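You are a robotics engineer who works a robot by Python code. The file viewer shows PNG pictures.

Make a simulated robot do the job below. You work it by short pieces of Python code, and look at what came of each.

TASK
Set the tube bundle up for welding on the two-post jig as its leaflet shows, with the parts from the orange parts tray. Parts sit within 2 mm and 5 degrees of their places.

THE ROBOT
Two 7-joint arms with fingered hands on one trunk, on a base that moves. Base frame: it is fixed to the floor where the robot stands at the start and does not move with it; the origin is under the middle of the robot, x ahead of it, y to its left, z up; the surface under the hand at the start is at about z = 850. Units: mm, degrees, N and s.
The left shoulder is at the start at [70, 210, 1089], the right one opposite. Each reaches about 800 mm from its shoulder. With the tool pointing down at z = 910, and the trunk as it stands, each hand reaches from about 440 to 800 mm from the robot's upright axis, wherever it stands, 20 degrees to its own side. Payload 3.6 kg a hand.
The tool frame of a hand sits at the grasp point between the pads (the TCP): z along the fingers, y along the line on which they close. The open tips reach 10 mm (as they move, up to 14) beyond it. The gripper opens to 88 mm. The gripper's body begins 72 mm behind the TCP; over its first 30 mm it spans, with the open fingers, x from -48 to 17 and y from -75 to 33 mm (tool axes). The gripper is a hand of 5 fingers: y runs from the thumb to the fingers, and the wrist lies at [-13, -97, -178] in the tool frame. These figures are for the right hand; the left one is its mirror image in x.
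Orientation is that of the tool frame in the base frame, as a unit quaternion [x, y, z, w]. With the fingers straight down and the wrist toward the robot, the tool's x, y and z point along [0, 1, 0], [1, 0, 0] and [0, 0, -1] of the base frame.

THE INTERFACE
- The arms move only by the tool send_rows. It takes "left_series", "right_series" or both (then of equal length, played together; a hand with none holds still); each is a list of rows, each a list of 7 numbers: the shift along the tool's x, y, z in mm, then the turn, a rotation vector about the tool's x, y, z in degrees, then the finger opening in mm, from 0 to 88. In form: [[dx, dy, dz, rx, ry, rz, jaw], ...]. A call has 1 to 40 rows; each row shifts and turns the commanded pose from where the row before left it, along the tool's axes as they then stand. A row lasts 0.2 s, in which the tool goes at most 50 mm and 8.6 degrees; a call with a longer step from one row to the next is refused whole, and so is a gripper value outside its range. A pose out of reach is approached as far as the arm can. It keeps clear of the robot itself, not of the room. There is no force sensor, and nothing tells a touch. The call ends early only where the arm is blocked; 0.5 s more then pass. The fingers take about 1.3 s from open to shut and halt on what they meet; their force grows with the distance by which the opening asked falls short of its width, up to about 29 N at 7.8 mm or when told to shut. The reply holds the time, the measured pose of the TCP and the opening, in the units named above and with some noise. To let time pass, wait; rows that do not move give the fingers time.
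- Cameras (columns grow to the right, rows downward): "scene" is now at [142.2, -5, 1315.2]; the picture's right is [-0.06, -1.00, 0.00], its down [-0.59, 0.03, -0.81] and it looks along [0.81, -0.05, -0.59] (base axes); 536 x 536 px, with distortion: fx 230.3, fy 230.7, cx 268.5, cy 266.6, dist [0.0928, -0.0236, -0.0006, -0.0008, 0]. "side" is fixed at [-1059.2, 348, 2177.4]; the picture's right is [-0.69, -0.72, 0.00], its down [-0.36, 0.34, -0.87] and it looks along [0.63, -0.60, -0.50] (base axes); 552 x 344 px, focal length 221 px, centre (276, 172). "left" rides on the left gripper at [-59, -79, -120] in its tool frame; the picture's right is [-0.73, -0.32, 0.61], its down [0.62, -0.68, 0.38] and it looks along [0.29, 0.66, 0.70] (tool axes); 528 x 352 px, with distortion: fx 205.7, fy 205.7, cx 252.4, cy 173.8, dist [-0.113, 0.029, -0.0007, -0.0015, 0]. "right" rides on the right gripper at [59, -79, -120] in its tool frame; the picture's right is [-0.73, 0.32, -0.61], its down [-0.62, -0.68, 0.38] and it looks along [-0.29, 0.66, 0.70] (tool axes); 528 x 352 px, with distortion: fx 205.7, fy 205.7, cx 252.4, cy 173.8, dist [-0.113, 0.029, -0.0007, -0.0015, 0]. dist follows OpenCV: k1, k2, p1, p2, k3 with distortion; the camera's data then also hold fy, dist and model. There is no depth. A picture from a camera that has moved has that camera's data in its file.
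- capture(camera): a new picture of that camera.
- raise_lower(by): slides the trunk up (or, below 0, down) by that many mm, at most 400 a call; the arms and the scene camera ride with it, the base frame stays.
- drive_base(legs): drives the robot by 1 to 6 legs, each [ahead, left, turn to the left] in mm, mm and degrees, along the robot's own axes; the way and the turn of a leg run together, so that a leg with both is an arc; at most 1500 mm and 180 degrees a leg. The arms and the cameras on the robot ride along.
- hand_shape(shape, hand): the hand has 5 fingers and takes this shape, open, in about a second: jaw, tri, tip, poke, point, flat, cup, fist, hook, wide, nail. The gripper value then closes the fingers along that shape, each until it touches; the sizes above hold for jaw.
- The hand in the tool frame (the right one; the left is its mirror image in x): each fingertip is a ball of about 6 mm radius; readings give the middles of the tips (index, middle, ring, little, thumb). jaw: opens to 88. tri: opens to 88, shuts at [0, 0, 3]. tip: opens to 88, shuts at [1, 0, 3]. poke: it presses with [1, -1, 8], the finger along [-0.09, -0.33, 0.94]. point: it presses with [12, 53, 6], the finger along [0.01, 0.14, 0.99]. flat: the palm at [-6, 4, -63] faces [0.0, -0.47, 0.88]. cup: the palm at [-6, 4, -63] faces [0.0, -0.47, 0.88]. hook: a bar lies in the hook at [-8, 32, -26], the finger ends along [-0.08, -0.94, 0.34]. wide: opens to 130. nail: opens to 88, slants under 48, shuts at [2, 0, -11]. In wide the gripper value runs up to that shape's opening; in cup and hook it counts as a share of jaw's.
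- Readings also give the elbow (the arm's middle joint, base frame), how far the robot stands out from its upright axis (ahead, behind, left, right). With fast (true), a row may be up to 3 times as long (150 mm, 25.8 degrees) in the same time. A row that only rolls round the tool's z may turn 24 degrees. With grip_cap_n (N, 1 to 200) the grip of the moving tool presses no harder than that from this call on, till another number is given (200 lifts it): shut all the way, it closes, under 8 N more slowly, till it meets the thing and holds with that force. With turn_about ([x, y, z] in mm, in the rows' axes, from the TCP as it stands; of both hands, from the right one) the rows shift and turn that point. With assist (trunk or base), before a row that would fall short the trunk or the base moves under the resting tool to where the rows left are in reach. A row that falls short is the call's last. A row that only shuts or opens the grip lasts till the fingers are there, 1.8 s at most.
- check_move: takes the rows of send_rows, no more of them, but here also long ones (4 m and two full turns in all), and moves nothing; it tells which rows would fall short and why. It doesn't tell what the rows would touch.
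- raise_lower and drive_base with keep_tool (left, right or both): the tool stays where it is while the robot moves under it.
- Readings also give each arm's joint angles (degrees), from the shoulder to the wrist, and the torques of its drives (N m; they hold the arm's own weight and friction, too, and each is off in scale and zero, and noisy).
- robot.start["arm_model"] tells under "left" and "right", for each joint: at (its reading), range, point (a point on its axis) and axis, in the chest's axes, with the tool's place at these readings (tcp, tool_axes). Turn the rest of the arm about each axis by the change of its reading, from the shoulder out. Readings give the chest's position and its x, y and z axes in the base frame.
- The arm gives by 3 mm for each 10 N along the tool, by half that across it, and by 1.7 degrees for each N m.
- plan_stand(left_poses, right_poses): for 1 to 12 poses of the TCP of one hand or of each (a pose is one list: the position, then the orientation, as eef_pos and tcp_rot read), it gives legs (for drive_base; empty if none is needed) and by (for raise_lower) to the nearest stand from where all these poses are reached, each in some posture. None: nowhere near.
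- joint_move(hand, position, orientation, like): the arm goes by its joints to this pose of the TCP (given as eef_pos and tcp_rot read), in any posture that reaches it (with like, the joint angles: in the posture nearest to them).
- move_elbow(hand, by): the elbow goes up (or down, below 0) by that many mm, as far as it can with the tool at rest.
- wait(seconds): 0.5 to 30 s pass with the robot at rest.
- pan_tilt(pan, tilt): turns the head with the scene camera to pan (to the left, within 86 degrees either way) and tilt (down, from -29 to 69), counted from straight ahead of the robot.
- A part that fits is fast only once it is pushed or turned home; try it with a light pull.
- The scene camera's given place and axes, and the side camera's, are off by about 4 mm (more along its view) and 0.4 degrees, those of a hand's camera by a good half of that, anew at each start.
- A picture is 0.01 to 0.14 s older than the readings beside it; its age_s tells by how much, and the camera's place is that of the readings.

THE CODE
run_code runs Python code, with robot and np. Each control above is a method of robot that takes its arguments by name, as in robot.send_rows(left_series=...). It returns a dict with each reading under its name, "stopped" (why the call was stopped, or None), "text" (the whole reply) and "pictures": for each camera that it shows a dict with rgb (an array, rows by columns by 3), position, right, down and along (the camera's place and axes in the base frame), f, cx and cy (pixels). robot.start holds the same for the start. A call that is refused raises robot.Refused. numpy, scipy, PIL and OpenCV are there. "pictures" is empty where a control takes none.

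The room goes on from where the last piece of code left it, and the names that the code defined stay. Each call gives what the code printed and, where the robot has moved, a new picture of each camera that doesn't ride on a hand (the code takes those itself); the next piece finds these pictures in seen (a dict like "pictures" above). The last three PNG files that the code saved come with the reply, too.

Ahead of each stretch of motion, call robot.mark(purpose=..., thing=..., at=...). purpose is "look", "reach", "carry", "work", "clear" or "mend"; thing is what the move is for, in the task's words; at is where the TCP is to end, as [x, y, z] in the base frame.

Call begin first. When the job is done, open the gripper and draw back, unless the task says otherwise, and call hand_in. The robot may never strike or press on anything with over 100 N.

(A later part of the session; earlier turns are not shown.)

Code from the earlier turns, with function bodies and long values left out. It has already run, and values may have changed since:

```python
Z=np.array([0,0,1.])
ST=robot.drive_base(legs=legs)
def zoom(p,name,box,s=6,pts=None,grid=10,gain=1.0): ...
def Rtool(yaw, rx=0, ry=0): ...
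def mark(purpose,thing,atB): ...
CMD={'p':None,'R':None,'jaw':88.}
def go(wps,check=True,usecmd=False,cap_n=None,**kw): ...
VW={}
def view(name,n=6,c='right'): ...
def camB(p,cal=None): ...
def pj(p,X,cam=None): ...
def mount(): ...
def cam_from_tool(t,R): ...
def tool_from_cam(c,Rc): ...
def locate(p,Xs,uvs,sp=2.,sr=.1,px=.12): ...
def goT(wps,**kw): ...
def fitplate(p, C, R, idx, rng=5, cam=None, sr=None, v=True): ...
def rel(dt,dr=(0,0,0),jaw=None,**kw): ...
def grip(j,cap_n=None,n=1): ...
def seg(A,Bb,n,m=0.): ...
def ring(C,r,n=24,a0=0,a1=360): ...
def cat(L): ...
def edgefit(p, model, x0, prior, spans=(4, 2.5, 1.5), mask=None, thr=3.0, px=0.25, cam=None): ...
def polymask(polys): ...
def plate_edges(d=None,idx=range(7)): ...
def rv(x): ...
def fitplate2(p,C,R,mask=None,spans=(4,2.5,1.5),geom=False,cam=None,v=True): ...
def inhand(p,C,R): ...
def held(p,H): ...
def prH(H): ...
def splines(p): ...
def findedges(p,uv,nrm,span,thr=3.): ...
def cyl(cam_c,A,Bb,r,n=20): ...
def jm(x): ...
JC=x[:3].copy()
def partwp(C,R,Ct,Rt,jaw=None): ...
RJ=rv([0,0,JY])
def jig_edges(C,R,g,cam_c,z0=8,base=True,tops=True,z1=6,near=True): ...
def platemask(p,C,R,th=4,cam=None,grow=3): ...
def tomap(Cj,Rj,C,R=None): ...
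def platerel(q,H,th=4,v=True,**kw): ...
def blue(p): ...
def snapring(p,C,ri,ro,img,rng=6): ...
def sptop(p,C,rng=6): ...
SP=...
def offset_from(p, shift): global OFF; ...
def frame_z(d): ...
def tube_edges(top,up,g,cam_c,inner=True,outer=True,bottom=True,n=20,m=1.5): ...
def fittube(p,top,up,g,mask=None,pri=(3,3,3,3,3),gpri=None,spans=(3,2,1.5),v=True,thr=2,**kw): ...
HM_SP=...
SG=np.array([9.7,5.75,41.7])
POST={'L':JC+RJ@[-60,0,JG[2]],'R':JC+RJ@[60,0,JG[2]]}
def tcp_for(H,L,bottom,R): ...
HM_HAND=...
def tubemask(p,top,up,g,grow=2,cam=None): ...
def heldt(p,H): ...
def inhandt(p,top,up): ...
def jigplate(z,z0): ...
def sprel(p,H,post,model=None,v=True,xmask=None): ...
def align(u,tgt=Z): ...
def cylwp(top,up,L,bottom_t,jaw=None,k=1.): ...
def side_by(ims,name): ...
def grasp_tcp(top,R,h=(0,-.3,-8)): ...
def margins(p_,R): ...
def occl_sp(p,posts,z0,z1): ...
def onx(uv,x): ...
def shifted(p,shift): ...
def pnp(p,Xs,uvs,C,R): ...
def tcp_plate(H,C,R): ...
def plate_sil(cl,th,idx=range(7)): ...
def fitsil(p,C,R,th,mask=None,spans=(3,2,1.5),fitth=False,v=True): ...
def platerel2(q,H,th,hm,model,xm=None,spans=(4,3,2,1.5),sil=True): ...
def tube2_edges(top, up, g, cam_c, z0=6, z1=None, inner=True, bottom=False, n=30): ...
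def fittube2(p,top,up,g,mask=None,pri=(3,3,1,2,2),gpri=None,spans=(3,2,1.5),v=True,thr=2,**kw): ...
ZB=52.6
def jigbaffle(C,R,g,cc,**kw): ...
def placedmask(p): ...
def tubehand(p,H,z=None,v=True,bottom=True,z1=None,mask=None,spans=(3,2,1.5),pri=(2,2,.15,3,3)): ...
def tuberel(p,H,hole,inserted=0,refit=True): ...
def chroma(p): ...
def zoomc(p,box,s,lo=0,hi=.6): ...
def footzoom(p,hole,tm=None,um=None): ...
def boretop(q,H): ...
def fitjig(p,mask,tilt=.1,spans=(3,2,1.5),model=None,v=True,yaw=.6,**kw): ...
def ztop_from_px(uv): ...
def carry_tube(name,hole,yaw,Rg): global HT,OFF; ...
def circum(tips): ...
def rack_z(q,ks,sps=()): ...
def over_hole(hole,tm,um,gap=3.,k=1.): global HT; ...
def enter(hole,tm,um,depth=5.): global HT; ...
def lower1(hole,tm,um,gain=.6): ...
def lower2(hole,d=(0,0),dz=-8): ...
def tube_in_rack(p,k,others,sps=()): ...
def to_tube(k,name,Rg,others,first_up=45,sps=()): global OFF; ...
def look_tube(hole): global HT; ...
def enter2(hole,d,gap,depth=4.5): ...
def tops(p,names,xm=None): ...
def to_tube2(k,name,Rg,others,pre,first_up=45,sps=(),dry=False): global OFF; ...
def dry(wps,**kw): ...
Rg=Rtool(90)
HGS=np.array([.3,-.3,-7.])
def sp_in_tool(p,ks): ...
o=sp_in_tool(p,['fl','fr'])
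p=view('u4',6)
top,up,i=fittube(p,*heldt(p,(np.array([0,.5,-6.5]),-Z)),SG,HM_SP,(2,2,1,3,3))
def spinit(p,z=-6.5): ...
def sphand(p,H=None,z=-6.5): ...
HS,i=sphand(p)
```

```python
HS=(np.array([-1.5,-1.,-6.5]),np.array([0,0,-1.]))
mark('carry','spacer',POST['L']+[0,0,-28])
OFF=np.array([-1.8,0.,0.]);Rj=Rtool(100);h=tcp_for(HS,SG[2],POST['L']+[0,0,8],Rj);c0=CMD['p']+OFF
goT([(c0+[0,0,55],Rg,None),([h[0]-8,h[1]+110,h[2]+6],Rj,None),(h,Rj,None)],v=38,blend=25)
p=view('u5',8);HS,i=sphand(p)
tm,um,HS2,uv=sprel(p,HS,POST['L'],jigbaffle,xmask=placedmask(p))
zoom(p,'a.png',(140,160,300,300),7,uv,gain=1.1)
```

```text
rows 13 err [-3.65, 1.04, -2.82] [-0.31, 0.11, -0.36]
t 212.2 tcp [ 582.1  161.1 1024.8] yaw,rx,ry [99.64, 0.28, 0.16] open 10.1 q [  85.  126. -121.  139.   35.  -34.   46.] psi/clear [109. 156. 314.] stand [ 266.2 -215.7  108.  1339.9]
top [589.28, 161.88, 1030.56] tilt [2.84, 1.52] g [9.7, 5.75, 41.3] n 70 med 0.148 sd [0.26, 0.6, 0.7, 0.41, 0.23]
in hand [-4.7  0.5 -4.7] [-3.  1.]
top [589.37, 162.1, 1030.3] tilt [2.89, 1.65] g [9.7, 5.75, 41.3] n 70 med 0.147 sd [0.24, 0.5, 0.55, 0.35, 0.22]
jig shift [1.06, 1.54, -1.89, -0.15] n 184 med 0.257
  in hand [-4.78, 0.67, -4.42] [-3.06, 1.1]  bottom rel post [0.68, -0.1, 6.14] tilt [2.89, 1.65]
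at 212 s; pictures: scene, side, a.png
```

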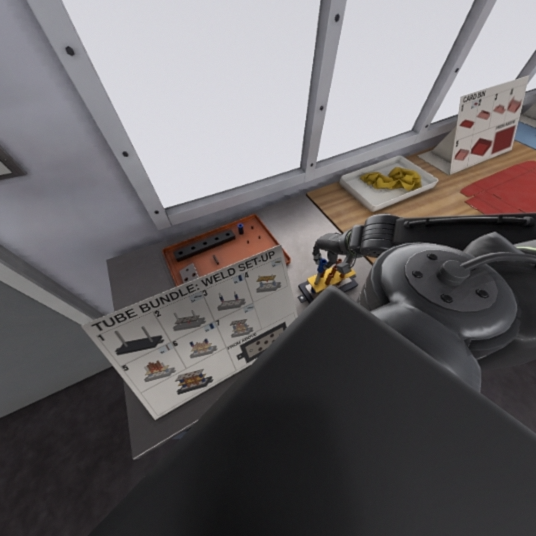

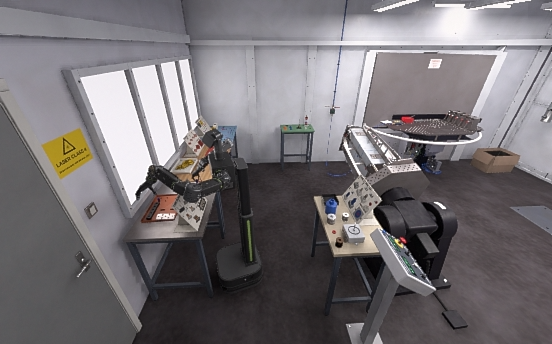

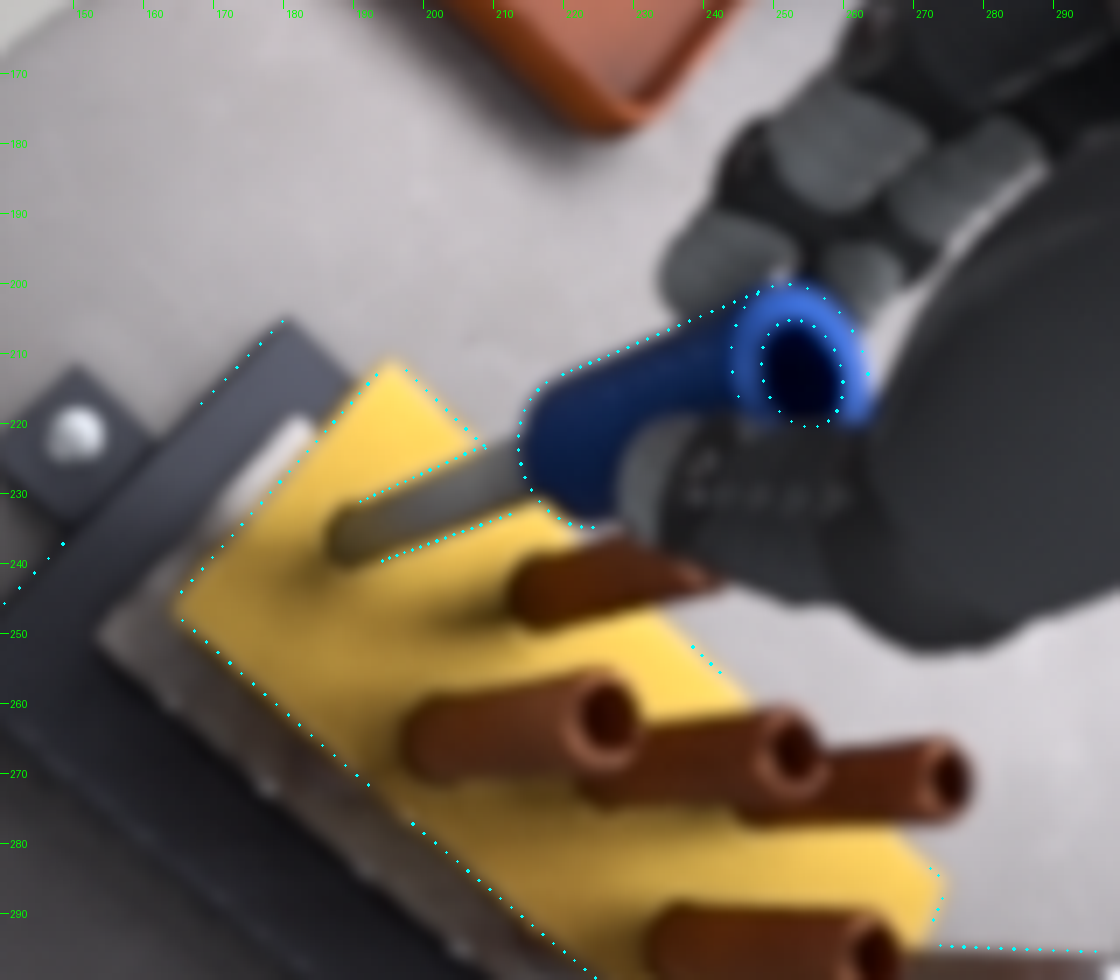

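```python
for k in ['s3','s4','s9','s10','u4','u5']:
    q=VW[k];H_=(spinit(q,-6),-Z)
    top,up,i=fittube(q,*heldt(q,H_),SG,HM_SP,(3,3,3,3,3),spans=(2,1.5,1.5),v=False);H_=inhandt(q,top,up)
    print(k,q['tcp'][0][2].round(1),H_[0].round(2),np.degrees(H_[1][:2]).round(2),i['med'],circum(q['tips']))
for z in (-4.5,-5.5,-6.5):
    H_=(spinit(p,z),-Z);top,up,i=fittube(p,*heldt(p,H_),SG,HM_SP,(2,2,.05,3,3),spans=(2,1.5,1.5),v=False);H_=inhandt(p,top,up)
    Cj,Rj_,ij=fitjig(p,HM_HAND|tubemask(p,top,up,SG)|placedmask(p),.1,model=jigbaffle,v=False);Q=RJ@Rj_.T;tm_=JC+Q@(top-Cj);um_=Q@up
    print(z,H_[0].round(2),'bottom',(tm_-um_*SG[2]-POST['L']).round(2),'tilt',np.degrees(um_[:2]).round(2),i['med'])
    if z==-5.5: tm,um,HS=tm_,um_,H_
```

```text
s3 887.6 [-0.4 -0.7 -7.2] [0.5 1.8] 0.107 [ 1.1 -1.6]
s4 1025.9 [-0.2  0.2 -7.1] [3.4 3. ] 0.184 [-0.2 -1.3]
s9 888.8 [-0.2  1.3 -5.6] [0.3 1.9] 0.133 [ 1.4 -0.7]
s10 1029.2 [ 0.6  0.9 -6.3] [1.5 1.8] 0.13 [ 1.8 -0.3]
u4 889.7 [-3.5 -0.6 -4.2] [-1.5 -0.1] 0.141 [-2.4 -1.9]
u5 1024.8 [-4.8  0.7 -4.5] [-3.   1.1] 0.146 [-3.6 -0.5]
-4.5 [-4.7  0.6 -4.5] bottom [ 0.7 -0.1  6.2] tilt [2.9 1.6] 0.146
-5.5 [-4.2 -0.2 -5.5] bottom [ 0.5 -0.6  7.2] tilt [2.7 1.1] 0.138
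-6.5 [-3.7 -0.9 -6.5] bottom [ 0.2 -1.1  8.2] tilt [2.4 0.7] 0.132
at 212 s; pictures: none, as the robot has not moved
```

```python
tm=tm+[.15,.3,-.4];um=np.array([np.sin(np.radians(2.8)),np.sin(np.radians(1.3)),1]);um/=np.linalg.norm(um)
go([cylwp(tm,um,SG[2],POST['L']+[0.1,0,3]),cylwp(tm,um,SG[2],POST['L']+[0.1,0,-10])],usecmd=True,v=4,w=1.5,blend=.5)
p=view('u6',8);HS2,i=sphand(p,HS)
tm,um,HS2,uv=sprel(p,HS2,POST['L'],jigbaffle,xmask=placedmask(p))
zoom(p,'a.png',(140,160,300,300),7,uv,gain=1.1)
```

```text
rows 7 err [-3.93, -0.07, -1.67] [0.09, 0.16, -0.24]
t 213.9 tcp [ 579.6  159.6 1009.1] yaw,rx,ry [99.78, -0.91, -2.84] open 10.2 q [  90.  125. -130.  139.   24.  -37.   50.] psi/clear [107. 147. 314.] stand [ 266.1 -215.7  108.  1339.9]
top [583.79, 159.95, 1014.04] tilt [0.03, -0.19] g [9.7, 5.75, 41.3] n 70 med 0.146 sd [0.28, 0.56, 0.64, 0.36, 0.23]
in hand [-4.7  0.3 -4.8] [-2.9  0.8]
top [583.87, 160.13, 1013.82] tilt [0.07, -0.11] g [9.7, 5.75, 41.3] n 70 med 0.148 sd [0.25, 0.51, 0.58, 0.34, 0.22]
jig shift [-1.09, 0.34, -0.8, -0.3] n 169 med 0.27
  in hand [-4.76, 0.51, -4.54] [-2.93, 0.91]  bottom rel post [-0.65, 0.24, -11.5] tilt [0.07, -0.11]
at 214 s; pictures: scene, side, a.png
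```

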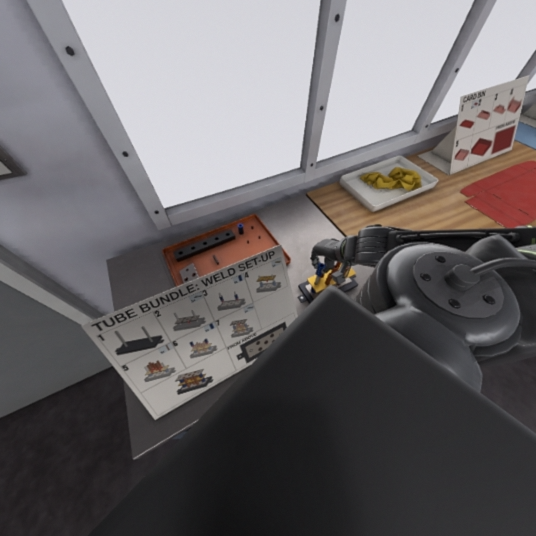

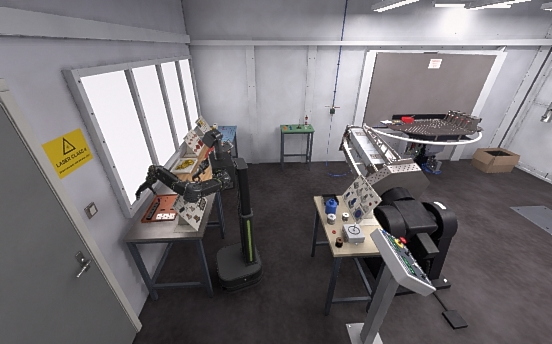

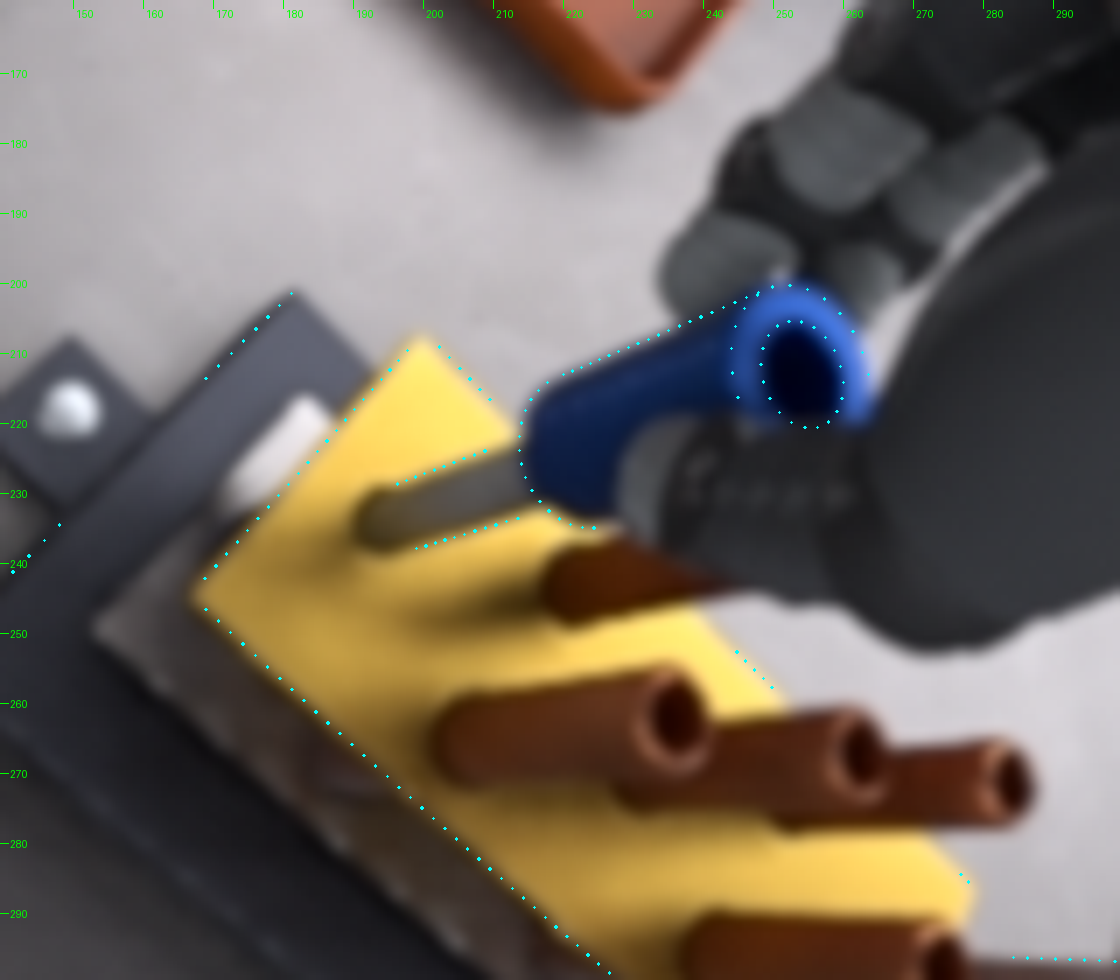

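```python
c=CMD['p'];go([(c+[.4,0,-49.5],CMD['R'],None)],usecmd=True,v=14)
p=view('u7',6)
mark('clear','spacer',CMD['p']+OFF)
grip(30)
p2=view('u8',6)
side_by([zoom(p,None,(160,160,300,290),5,gain=1.2),zoom(p2,None,(160,160,300,290),5,gain=1.2,pts=pj(p2,ring(POST['L']*[1,1,0]+[0,0,JC[2]+ZB+43],9.7,24)[0]))],'a.png')
```

```text
rows 6 err [-3.98, -0.16, -2.37] [0.09, 0.16, -0.24]
t 215.7 tcp [580.  159.5 958.9] yaw,rx,ry [99.78, -0.91, -2.84] open 10.3 q [ 100.  124. -145.  132.   14.  -35.   54.] psi/clear [108. 127. 311.] stand [ 266.9 -214.3  108.  1337.3]
t 217.4 tcp [579.8 159.7 959.1] yaw,rx,ry [99.78, -0.91, -2.84] open 27.9 q [ 100.  124. -145.  132.   14.  -35.   54.] psi/clear [108. 127. 311.] stand [ 266.9 -214.3  108.  1337.3]
[[8.1, 20.8, 4.1], [-8.3, 21.0, 4.1], [-21.3, -6.3, -47.0], [-30.2, -6.9, -52.8], [0.2, -21.6, 2.9]]
at 217 s; pictures: scene, side, a.png
```

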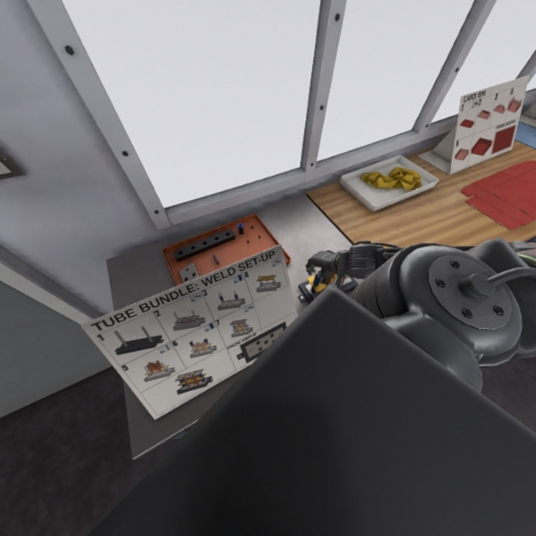

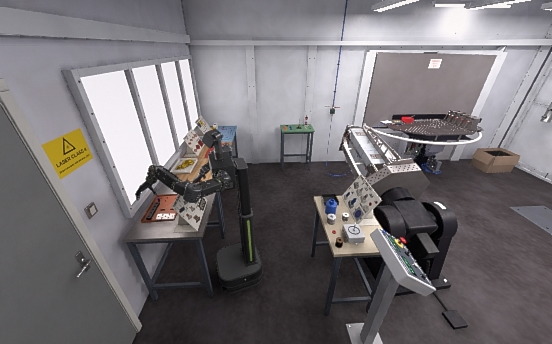

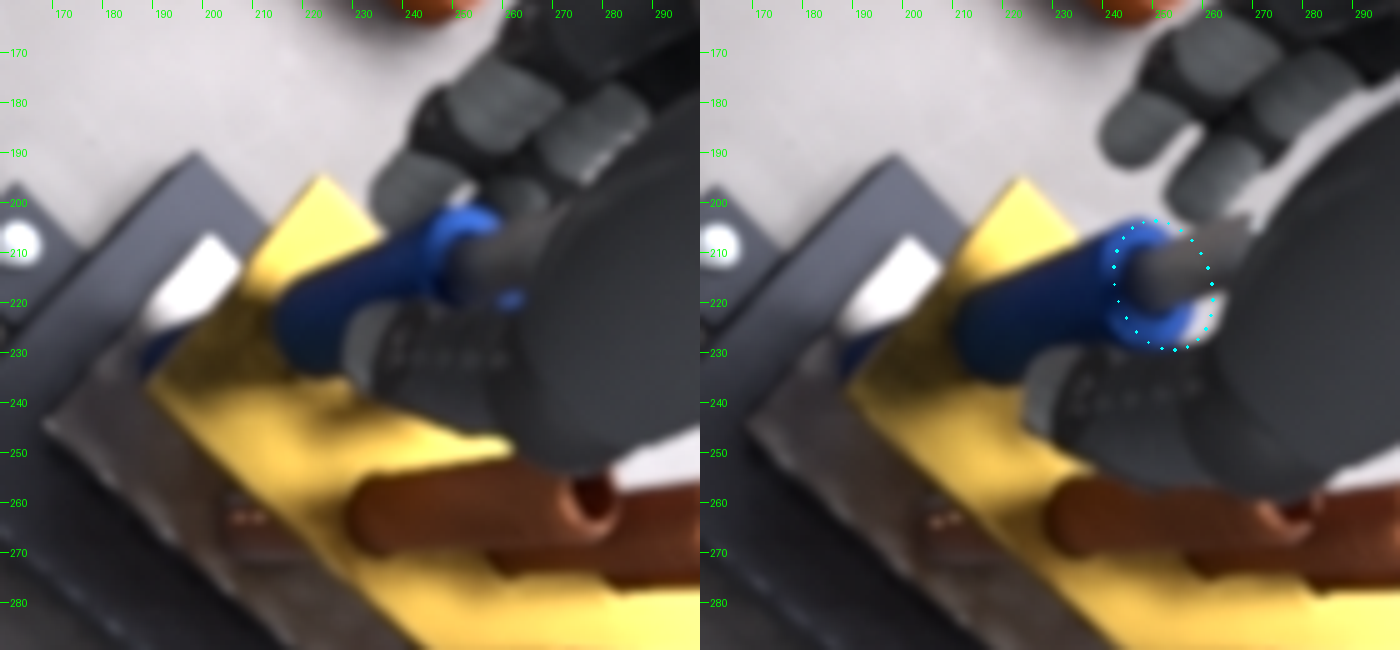

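```python
Rg=Rtool(90);g=grasp_tcp(SP['fl'],Rg,HGS);mark('reach','spacer',g)
OFF=np.array([-4.3,.9,-.9]);c0=CMD['p']+OFF
goT([(c0+[0,0,58],CMD['R'],None),([g[0]+25,g[1]-110,985],Rg,36),(g+[0,-2,40],Rg,36),(g,Rg,36)],v=42,blend=18)
p=view('u9',6);o=sp_in_tool(p,['fl'])
H_,i=sphand(p)
zoom(p,'a.png',(130,130,310,290),6,i['uv'],gain=1.3)
```

```text
rows 13 err [-3.26, 1.26, -1.5] [0.0, 0.0, 0.0]
t 221.3 tcp [480.3 520.3 887.4] yaw,rx,ry [90.0, 0.0, 0.0] open 33.4 q [  71.   40. -119.   44.   75.  -18.   50.] psi/clear [126.  56.  88.] stand [ 265.2 -212.3  108.  1338.8]
fl [479.95, 519.34, 895.0] r 5.05 10.3 in tool [1.17, -0.17, -7.46]
top [480.2, 520.09, 894.1] tilt [0.15, 0.32] g [9.7, 5.75, 41.3] n 83 med 0.137 sd [0.22, 0.34, 0.45, 0.26, 0.2]
in hand [ 0.9  0.6 -6.5] [-0.2  0.6]
at 221 s; pictures: scene, side, a.png
```

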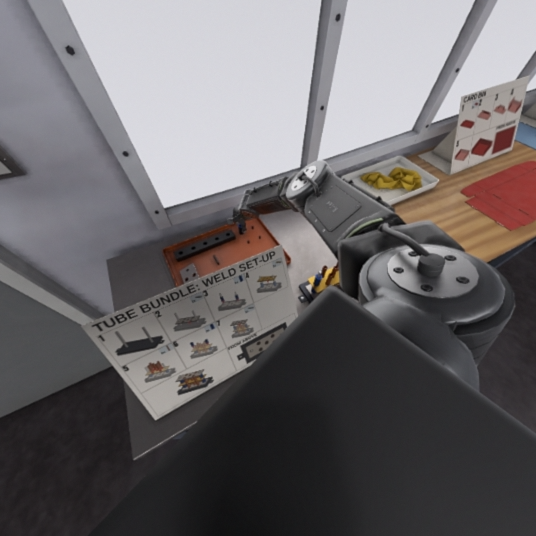

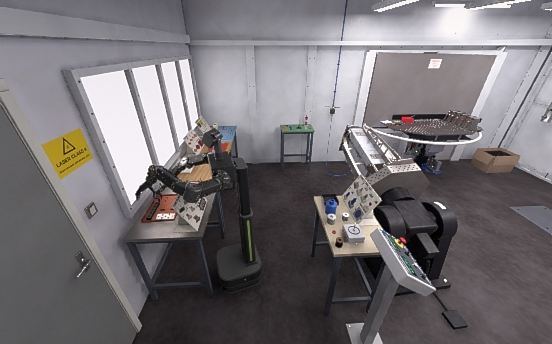

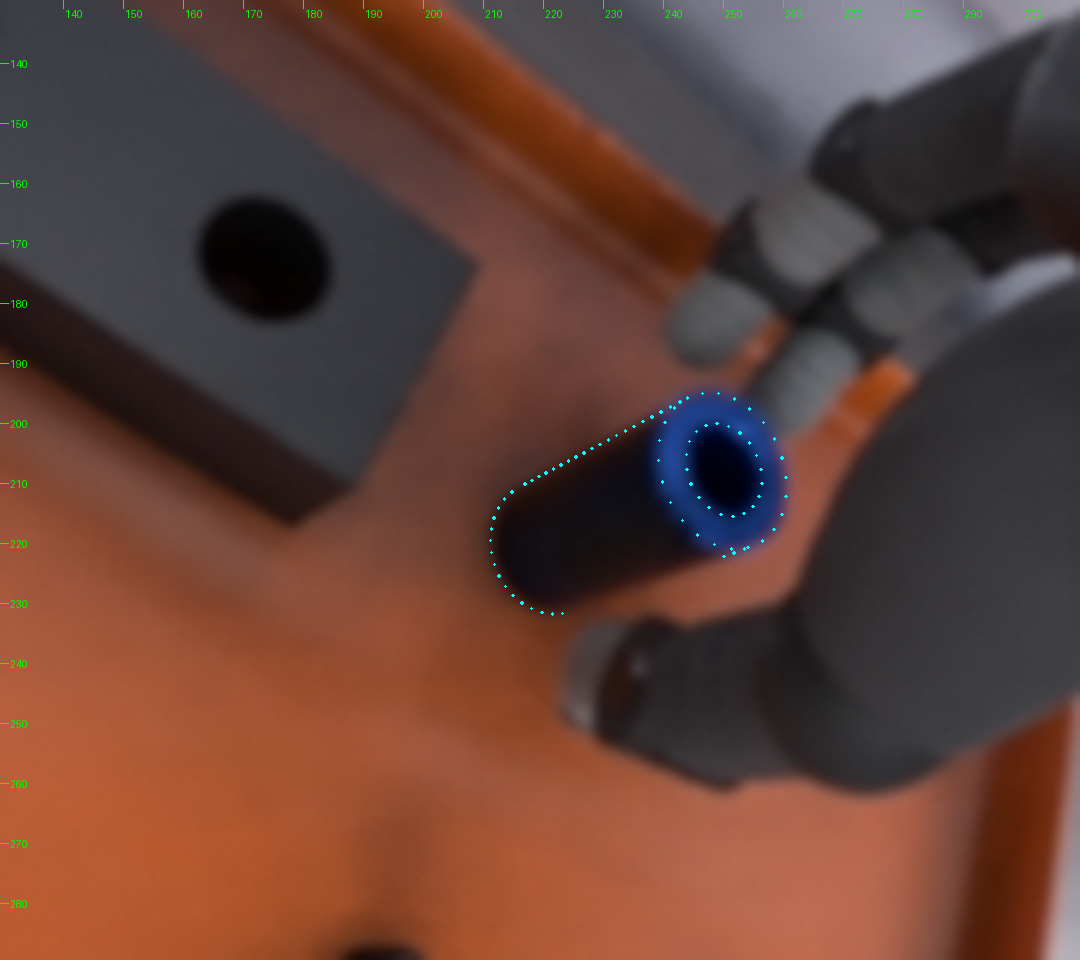

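```python
grip(0,8)
p=view('u10',6);HS,i=sphand(p,z=-6.7)
assert 8<ST['right_opening']<16 and abs(HS[0][0])<4
mark('carry','spacer',POST['R']+[0,0,-28])
OFF=np.array([-2.3,0.,-.5]);Rj=Rtool(78);h=tcp_for(HS,SG[2],POST['R']+[0,0,8],Rj);c0=CMD['p']+OFF
goT([(c0+[0,0,55],Rg,None),([h[0]-35,h[1]+100,h[2]+6],Rj,None),(h,Rj,None)],v=38,blend=25)
p=view('u11',8);HS,i=sphand(p,z=-6.7)
xm=placedmask(p)|occl_sp(p,['L'],ZB,ZB+43)
tm,um,HS2,uv=sprel(p,HS,POST['R'],jigbaffle,xmask=xm)
zoom(p,'a.png',(100,150,300,300),6,uv,gain=1.1)
```

```text
t 222.7 tcp [480.5 520.3 887.9] yaw,rx,ry [90.0, 0.0, 0.0] open 7.4 q [  71.   40. -119.   44.   75.  -18.   50.] psi/clear [125.  54.  88.] stand [ 265.1 -212.4  108.  1338.8]
[[8.5, 12.7, 5.0], [-7.7, 7.6, 3.0], [-21.0, -6.6, -47.8], [-30.3, -7.4, -53.5], [-0.5, -12.4, 2.9]]
top [478.35, 520.84, 894.69] tilt [-1.22, 2.36] g [9.7, 5.75, 41.3] n 82 med 0.145 sd [0.24, 0.34, 0.49, 0.24, 0.21]
in hand [ 2.9  1.2 -6.7] [1.2 2.6]
Traceback (most recent call last):
  File "code134", line 3, in <module>
    assert 8<ST['right_opening']<16 and abs(HS[0][0])<4
           ^^^^^^^^^^^^^^^^^^^^^^^^^^^^^^^^^^^^^^^^^^^^
AssertionError
at 223 s; pictures: scene, side
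```

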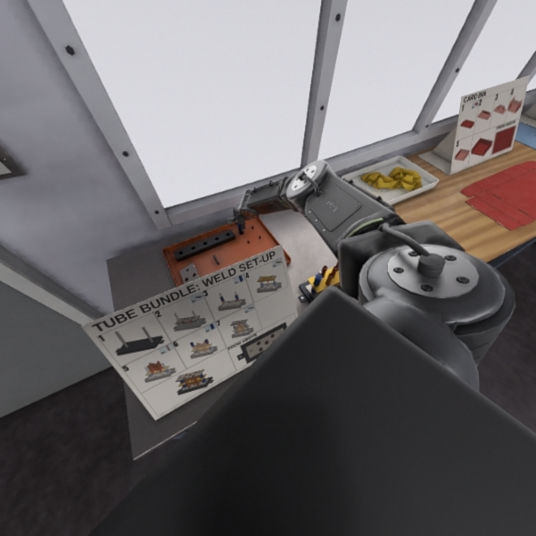

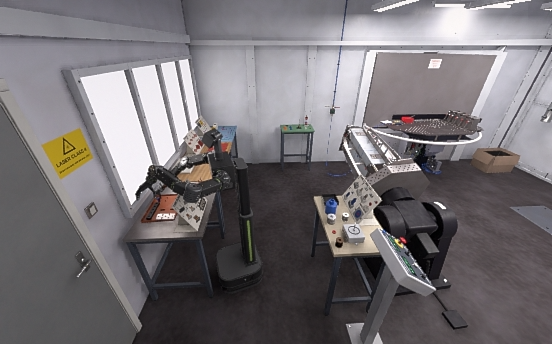

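```python
zoom(p,'a.png',(170,150,300,270),8,i['uv'],gain=1.5);print(circum(p['tips']))
```

```text
[3.5 0.3]
at 223 s; pictures: a.png
```

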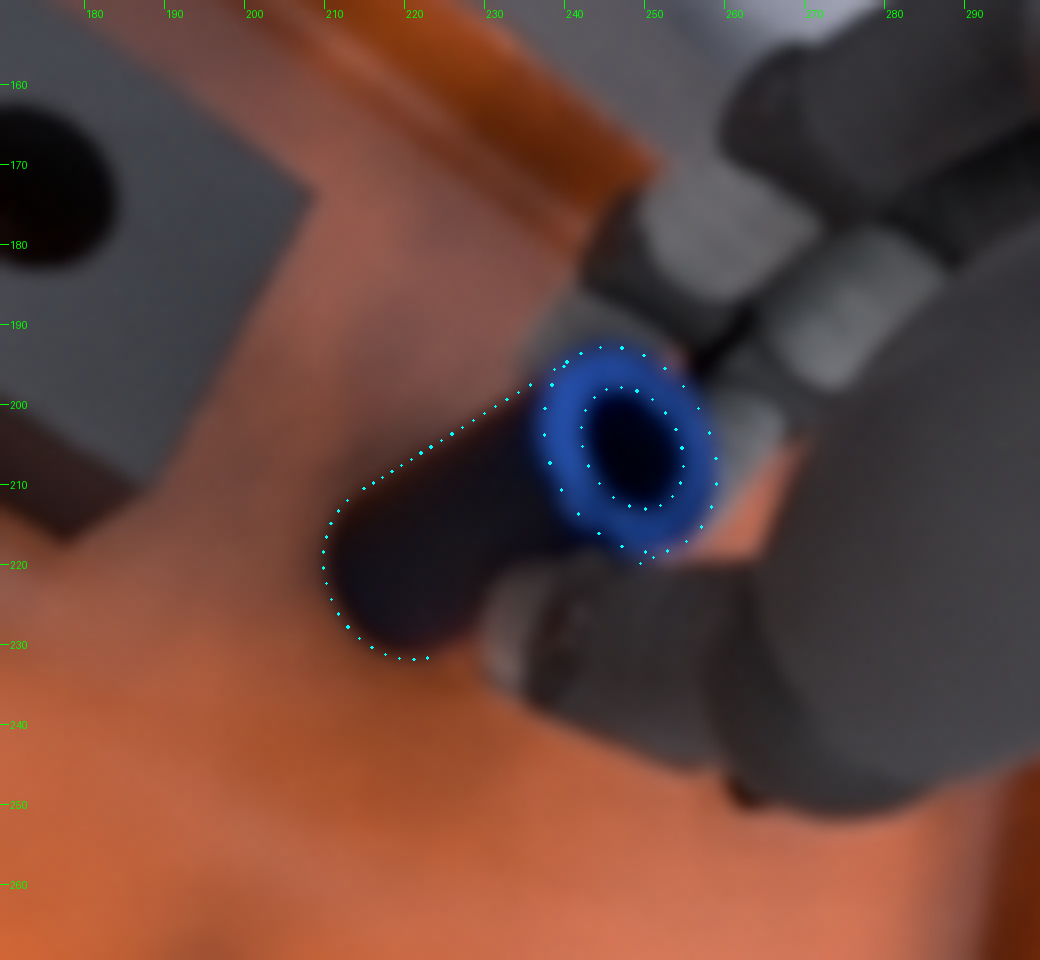

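```python
mark('carry','spacer',POST['R']+[0,0,-28])
OFF=np.array([-2.3,0.,-.5]);Rj=Rtool(78);h=tcp_for(HS,SG[2],POST['R']+[0,0,8],Rj);c0=CMD['p']+OFF
goT([(c0+[0,0,55],Rg,None),([h[0]-35,h[1]+100,h[2]+6],Rj,None),(h,Rj,None)],v=38,blend=25)
p=view('u11',8);HS,i=sphand(p,z=-6.7)
xm=placedmask(p)|occl_sp(p,['L'],ZB,ZB+43)
tm,um,HS2,uv=sprel(p,HS,POST['R'],jigbaffle,xmask=xm)
zoom(p,'a.png',(100,150,300,300),6,uv,gain=1.1)
```

```text
rows 15 err [-4.18, 1.25, -1.11] [0.19, 0.17, -0.01]
t 226.7 tcp [ 705.8  161.6 1026.8] yaw,rx,ry [77.99, -0.15, 0.2] open 8.0 q [  83.  132. -117.  126.   42.  -31.   50.] psi/clear [111. 222. 313.] stand [ 267.  -214.7  108.  1340.2]
top [704.12, 163.84, 1034.67] tilt [0.97, 4.19] g [9.7, 5.75, 41.3] n 82 med 0.18 sd [0.35, 0.35, 0.54, 0.3, 0.3]
in hand [ 3.6  2.4 -7.3] [-0.   4.6]
top [704.34, 163.84, 1034.54] tilt [1.27, 4.1] g [9.7, 5.75, 41.3] n 82 med 0.17 sd [0.31, 0.33, 0.44, 0.25, 0.28]
jig shift [-0.35, -0.09, -0.34, 0.01] n 160 med 0.153
  in hand [3.38, 2.44, -7.17] [-0.33, 4.58]  bottom rel post [-1.78, 0.8, 8.87] tilt [1.27, 4.1]
at 227 s; pictures: scene, side, a.png
```

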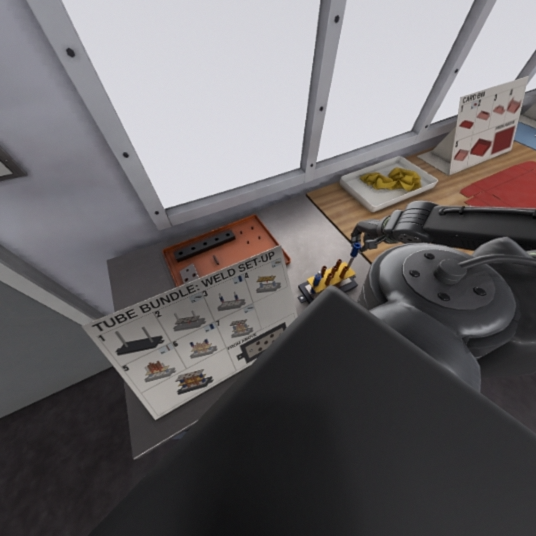

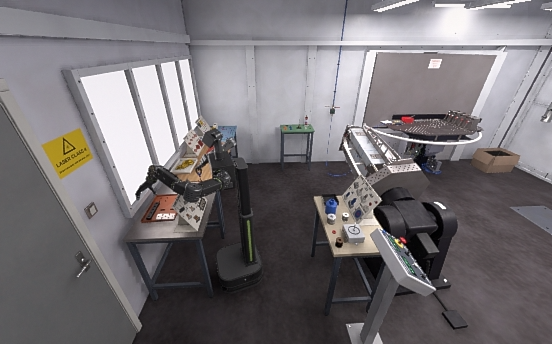

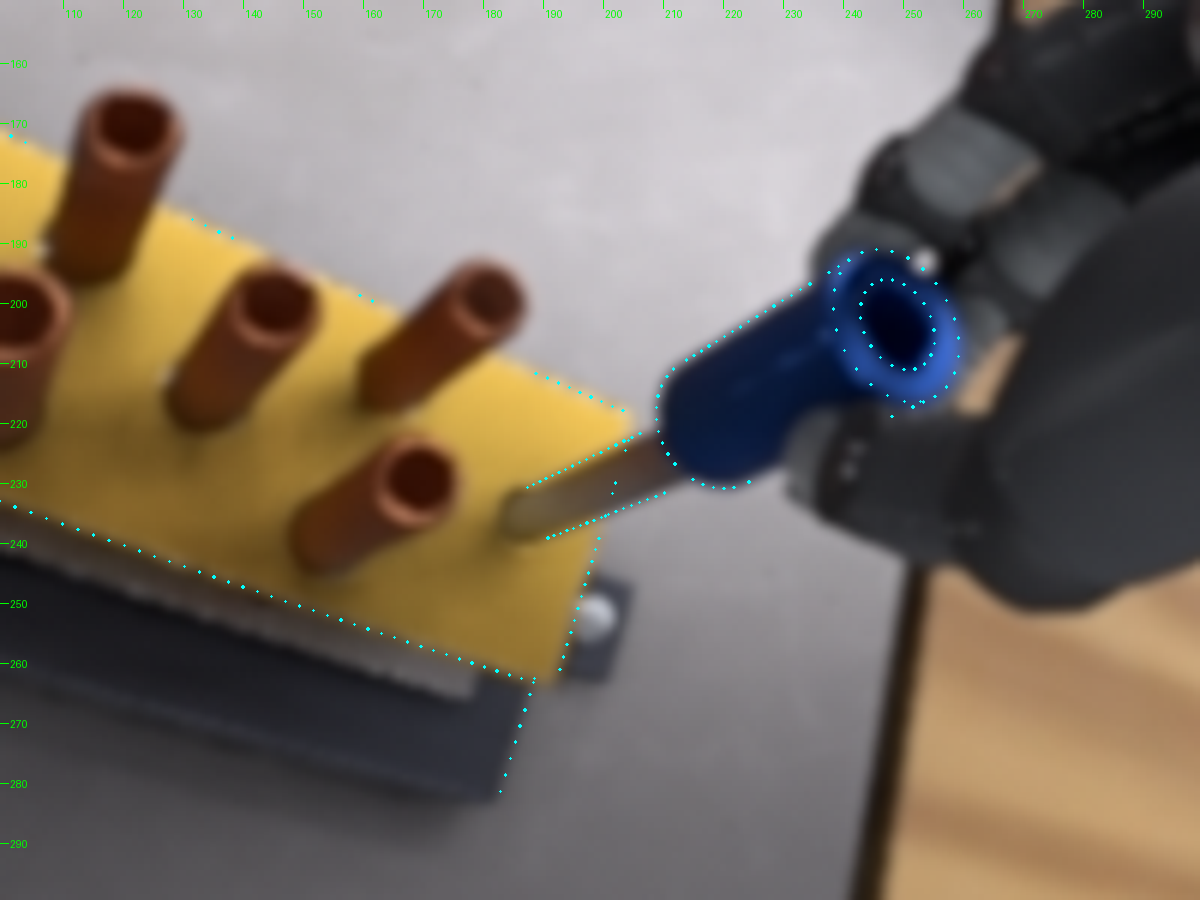

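```python
HS=HS2
go([cylwp(tm,um,SG[2],POST['R']+[0,0,3.5])],usecmd=True,v=4,w=1.8)
p=view('u12',8);xm=placedmask(p)|occl_sp(p,['L'],ZB,ZB+43)
tm,um,HS2,uv=sprel(p,HS,POST['R'],jigbaffle,xmask=xm)
zoom(p,'a.png',(100,150,300,300),6,uv,gain=1.1)
```

```text
rows 4 err [-3.3, 0.47, -2.24] [-0.35, -0.0, -0.01]
t 227.8 tcp [ 707.7  157.6 1020.3] yaw,rx,ry [78.01, -3.94, -0.47] open 7.2 q [  88.  136. -122.  127.   34.  -30.   51.] psi/clear [109. 224. 313.] stand [ 267.1 -214.8  108.  1340.2]
top [704.55, 159.47, 1028.58] tilt [-2.98, -1.42] g [9.7, 5.75, 41.3] n 82 med 0.201 sd [0.39, 0.37, 0.53, 0.24, 0.32]
jig shift [0.25, 0.94, -0.81, 0.01] n 157 med 0.227
  in hand [3.53, 1.81, -6.77] [2.02, 2.12]  bottom rel post [0.9, -0.62, 3.34] tilt [-2.98, -1.42]
at 228 s; pictures: scene, side, a.png
```

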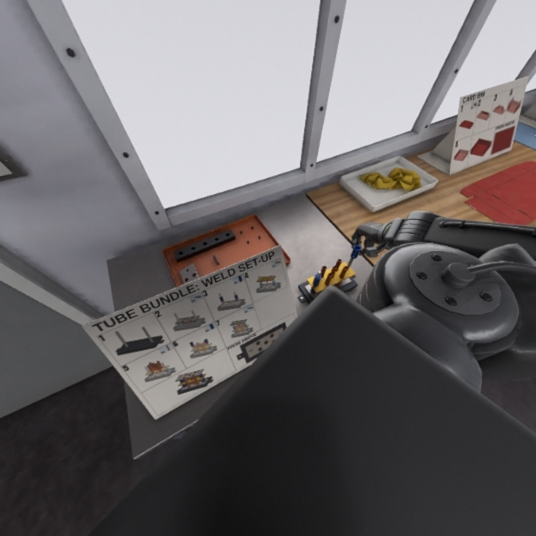

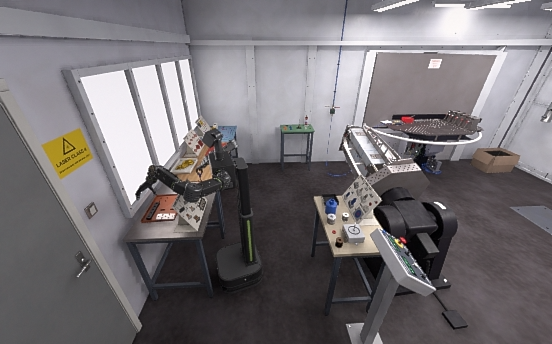

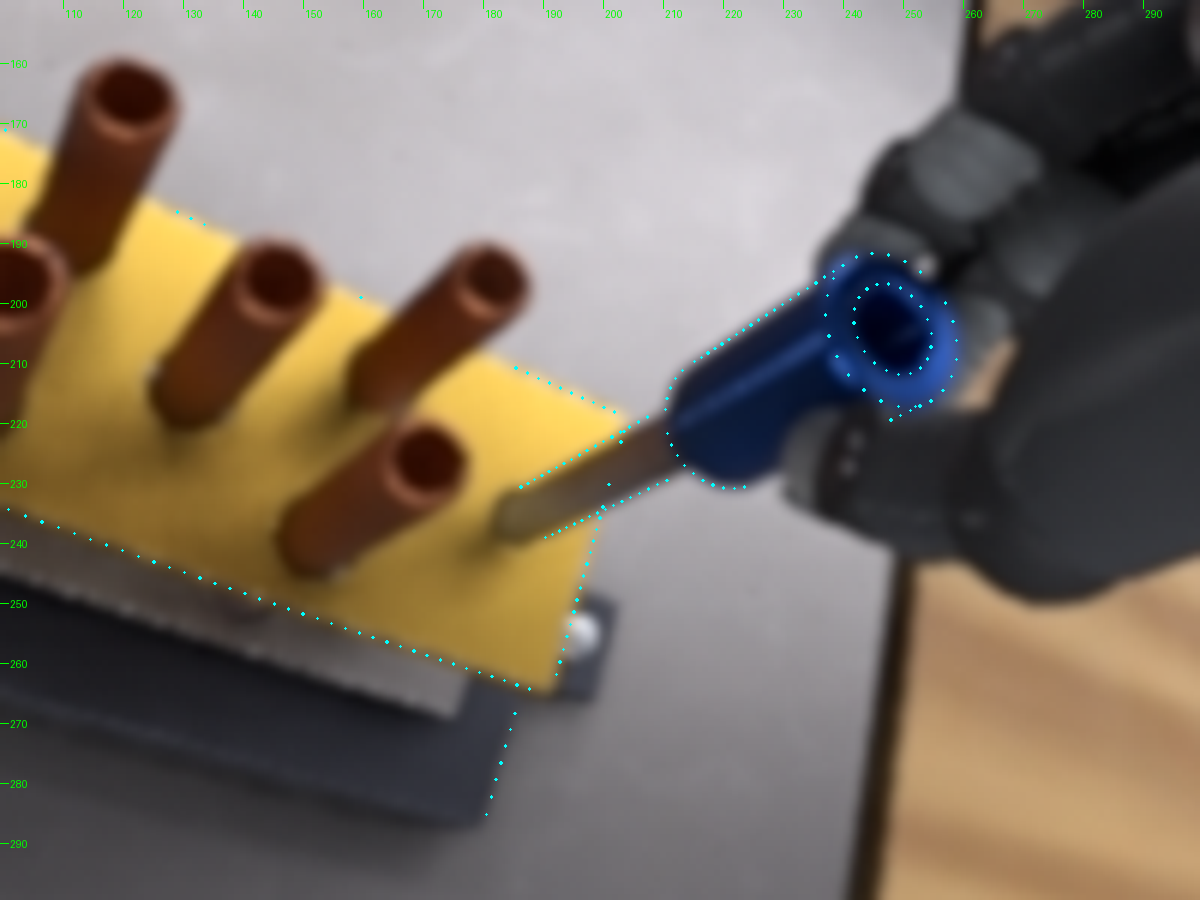

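```python
side_by([zoom(VW[k],None,(195,180,275,245),10,gain=1.5) for k in ('u11','u12')],'a.png')
for k in ('u11','u12'):
    q=VW[k];print(q['tips'][[0,1,4]].tolist(),q['open'])
    for z in (-6,-7.5):
        H_=(spinit(q,z),np.array([.02,.05,-1]));top,up,i=fittube(q,*heldt(q,H_),SG,HM_SP,(2,2,.05,3,3),spans=(3,2,1.5,1.5),v=False);H_=inhandt(q,top,up)
        Cj,Rj_,ij=fitjig(q,HM_HAND|tubemask(q,top,up,SG)|placedmask(q),.1,model=jigbaffle,v=False);Q=RJ@Rj_.T;tm_=JC+Q@(top-Cj);um_=Q@up
        print(k,z,H_[0].round(2),np.degrees(H_[1][:2]).round(1),'bottom',(tm_-um_*SG[2]-POST['R']).round(2),'tilt',np.degrees(um_[:2]).round(2),i['med'])
```

```text
[[7.5, 13.0, 3.7], [-8.1, 6.9, 4.2], [0.2, -12.0, 2.4]] 8.0
u11 -6 [ 2.8  3.3 -6. ] [-0.6  5. ] bottom [-1.4  1.2  7.7] tilt [1.7 4.5] 0.234
u11 -7.5 [ 3.7  2.3 -7.5] [0.  4.5] bottom [-1.8  0.7  9.2] tilt [0.9 4.1] 0.166
[[7.5, 13.0, 3.7], [-7.8, 6.5, 3.2], [-0.5, -11.3, 3.2]] 7.2
u12 -6 [ 3.   2.4 -5.9] [1.6 2.4] bottom [ 1.3 -0.2  2.4] tilt [-2.5 -1.2] 0.244
u12 -7.5 [ 4.   1.3 -7.5] [2.5 1.8] bottom [ 0.8 -0.9  3.9] tilt [-3.6 -1.7] 0.172
at 228 s; pictures: a.png
```

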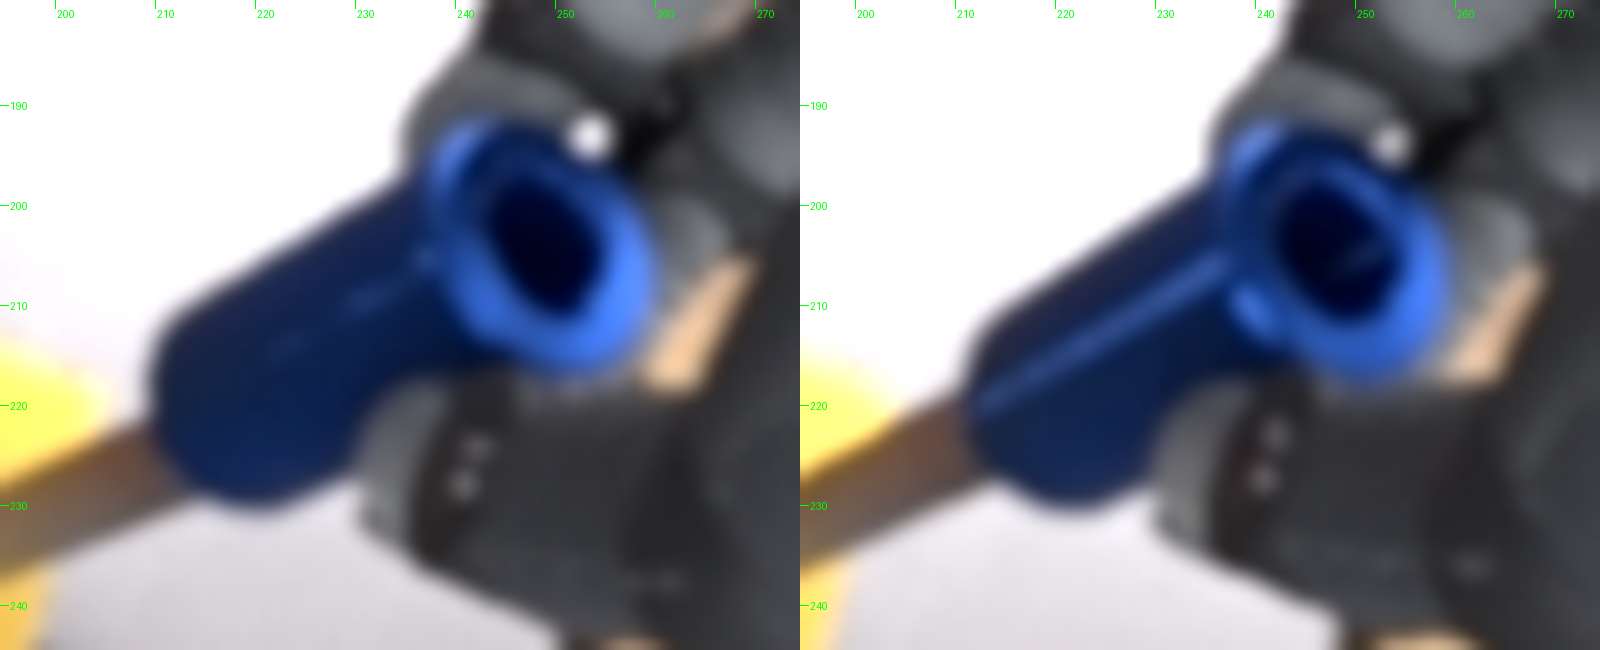

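```python
go([cylwp(tm,um,SG[2],POST['R']+[0.2,-.1,1.5],k=.25),cylwp(tm,um,SG[2],POST['R']+[0.2,0,-4],k=.5),cylwp(tm,um,SG[2],POST['R']+[0.2,0,-11],k=.75)],usecmd=True,v=3.5,w=1.2,blend=1)
p=view('u13',8);xm=placedmask(p)|occl_sp(p,['L'],ZB,ZB+43)
HS,i=sphand(p,HS2)
tm,um,HS2,uv=sprel(p,HS,POST['R'],jigbaffle,xmask=xm)
zoom(p,'a.png',(100,150,300,300),6,uv,gain=1.1)
```

```text
rows 6 err [-3.99, 1.41, -2.43] [-0.02, 0.18, -0.09]
t 229.4 tcp [ 707.6  159.8 1005.6] yaw,rx,ry [77.8, -2.72, 1.74] open 7.2 q [  88.  134. -124.  123.   36.  -27.   52.] psi/clear [110. 223. 313.] stand [ 267.1 -214.7  108.  1340.2]
top [707.22, 161.02, 1012.83] tilt [0.75, 0.24] g [9.7, 5.75, 41.3] n 82 med 0.181 sd [0.32, 0.31, 0.5, 0.22, 0.29]
in hand [ 3.2  2.2 -6.7] [0.9 3.1]
top [707.35, 161.12, 1012.66] tilt [0.86, 0.28] g [9.7, 5.75, 41.3] n 81 med 0.184 sd [0.34, 0.33, 0.5, 0.22, 0.3]
jig shift [0.75, 0.24, -1.52, 0.01] n 141 med 0.196
  in hand [3.12, 2.29, -6.49] [0.79, 3.2]  bottom rel post [0.43, 0.51, -11.94] tilt [0.86, 0.28]
at 229 s; pictures: scene, side, a.png
```

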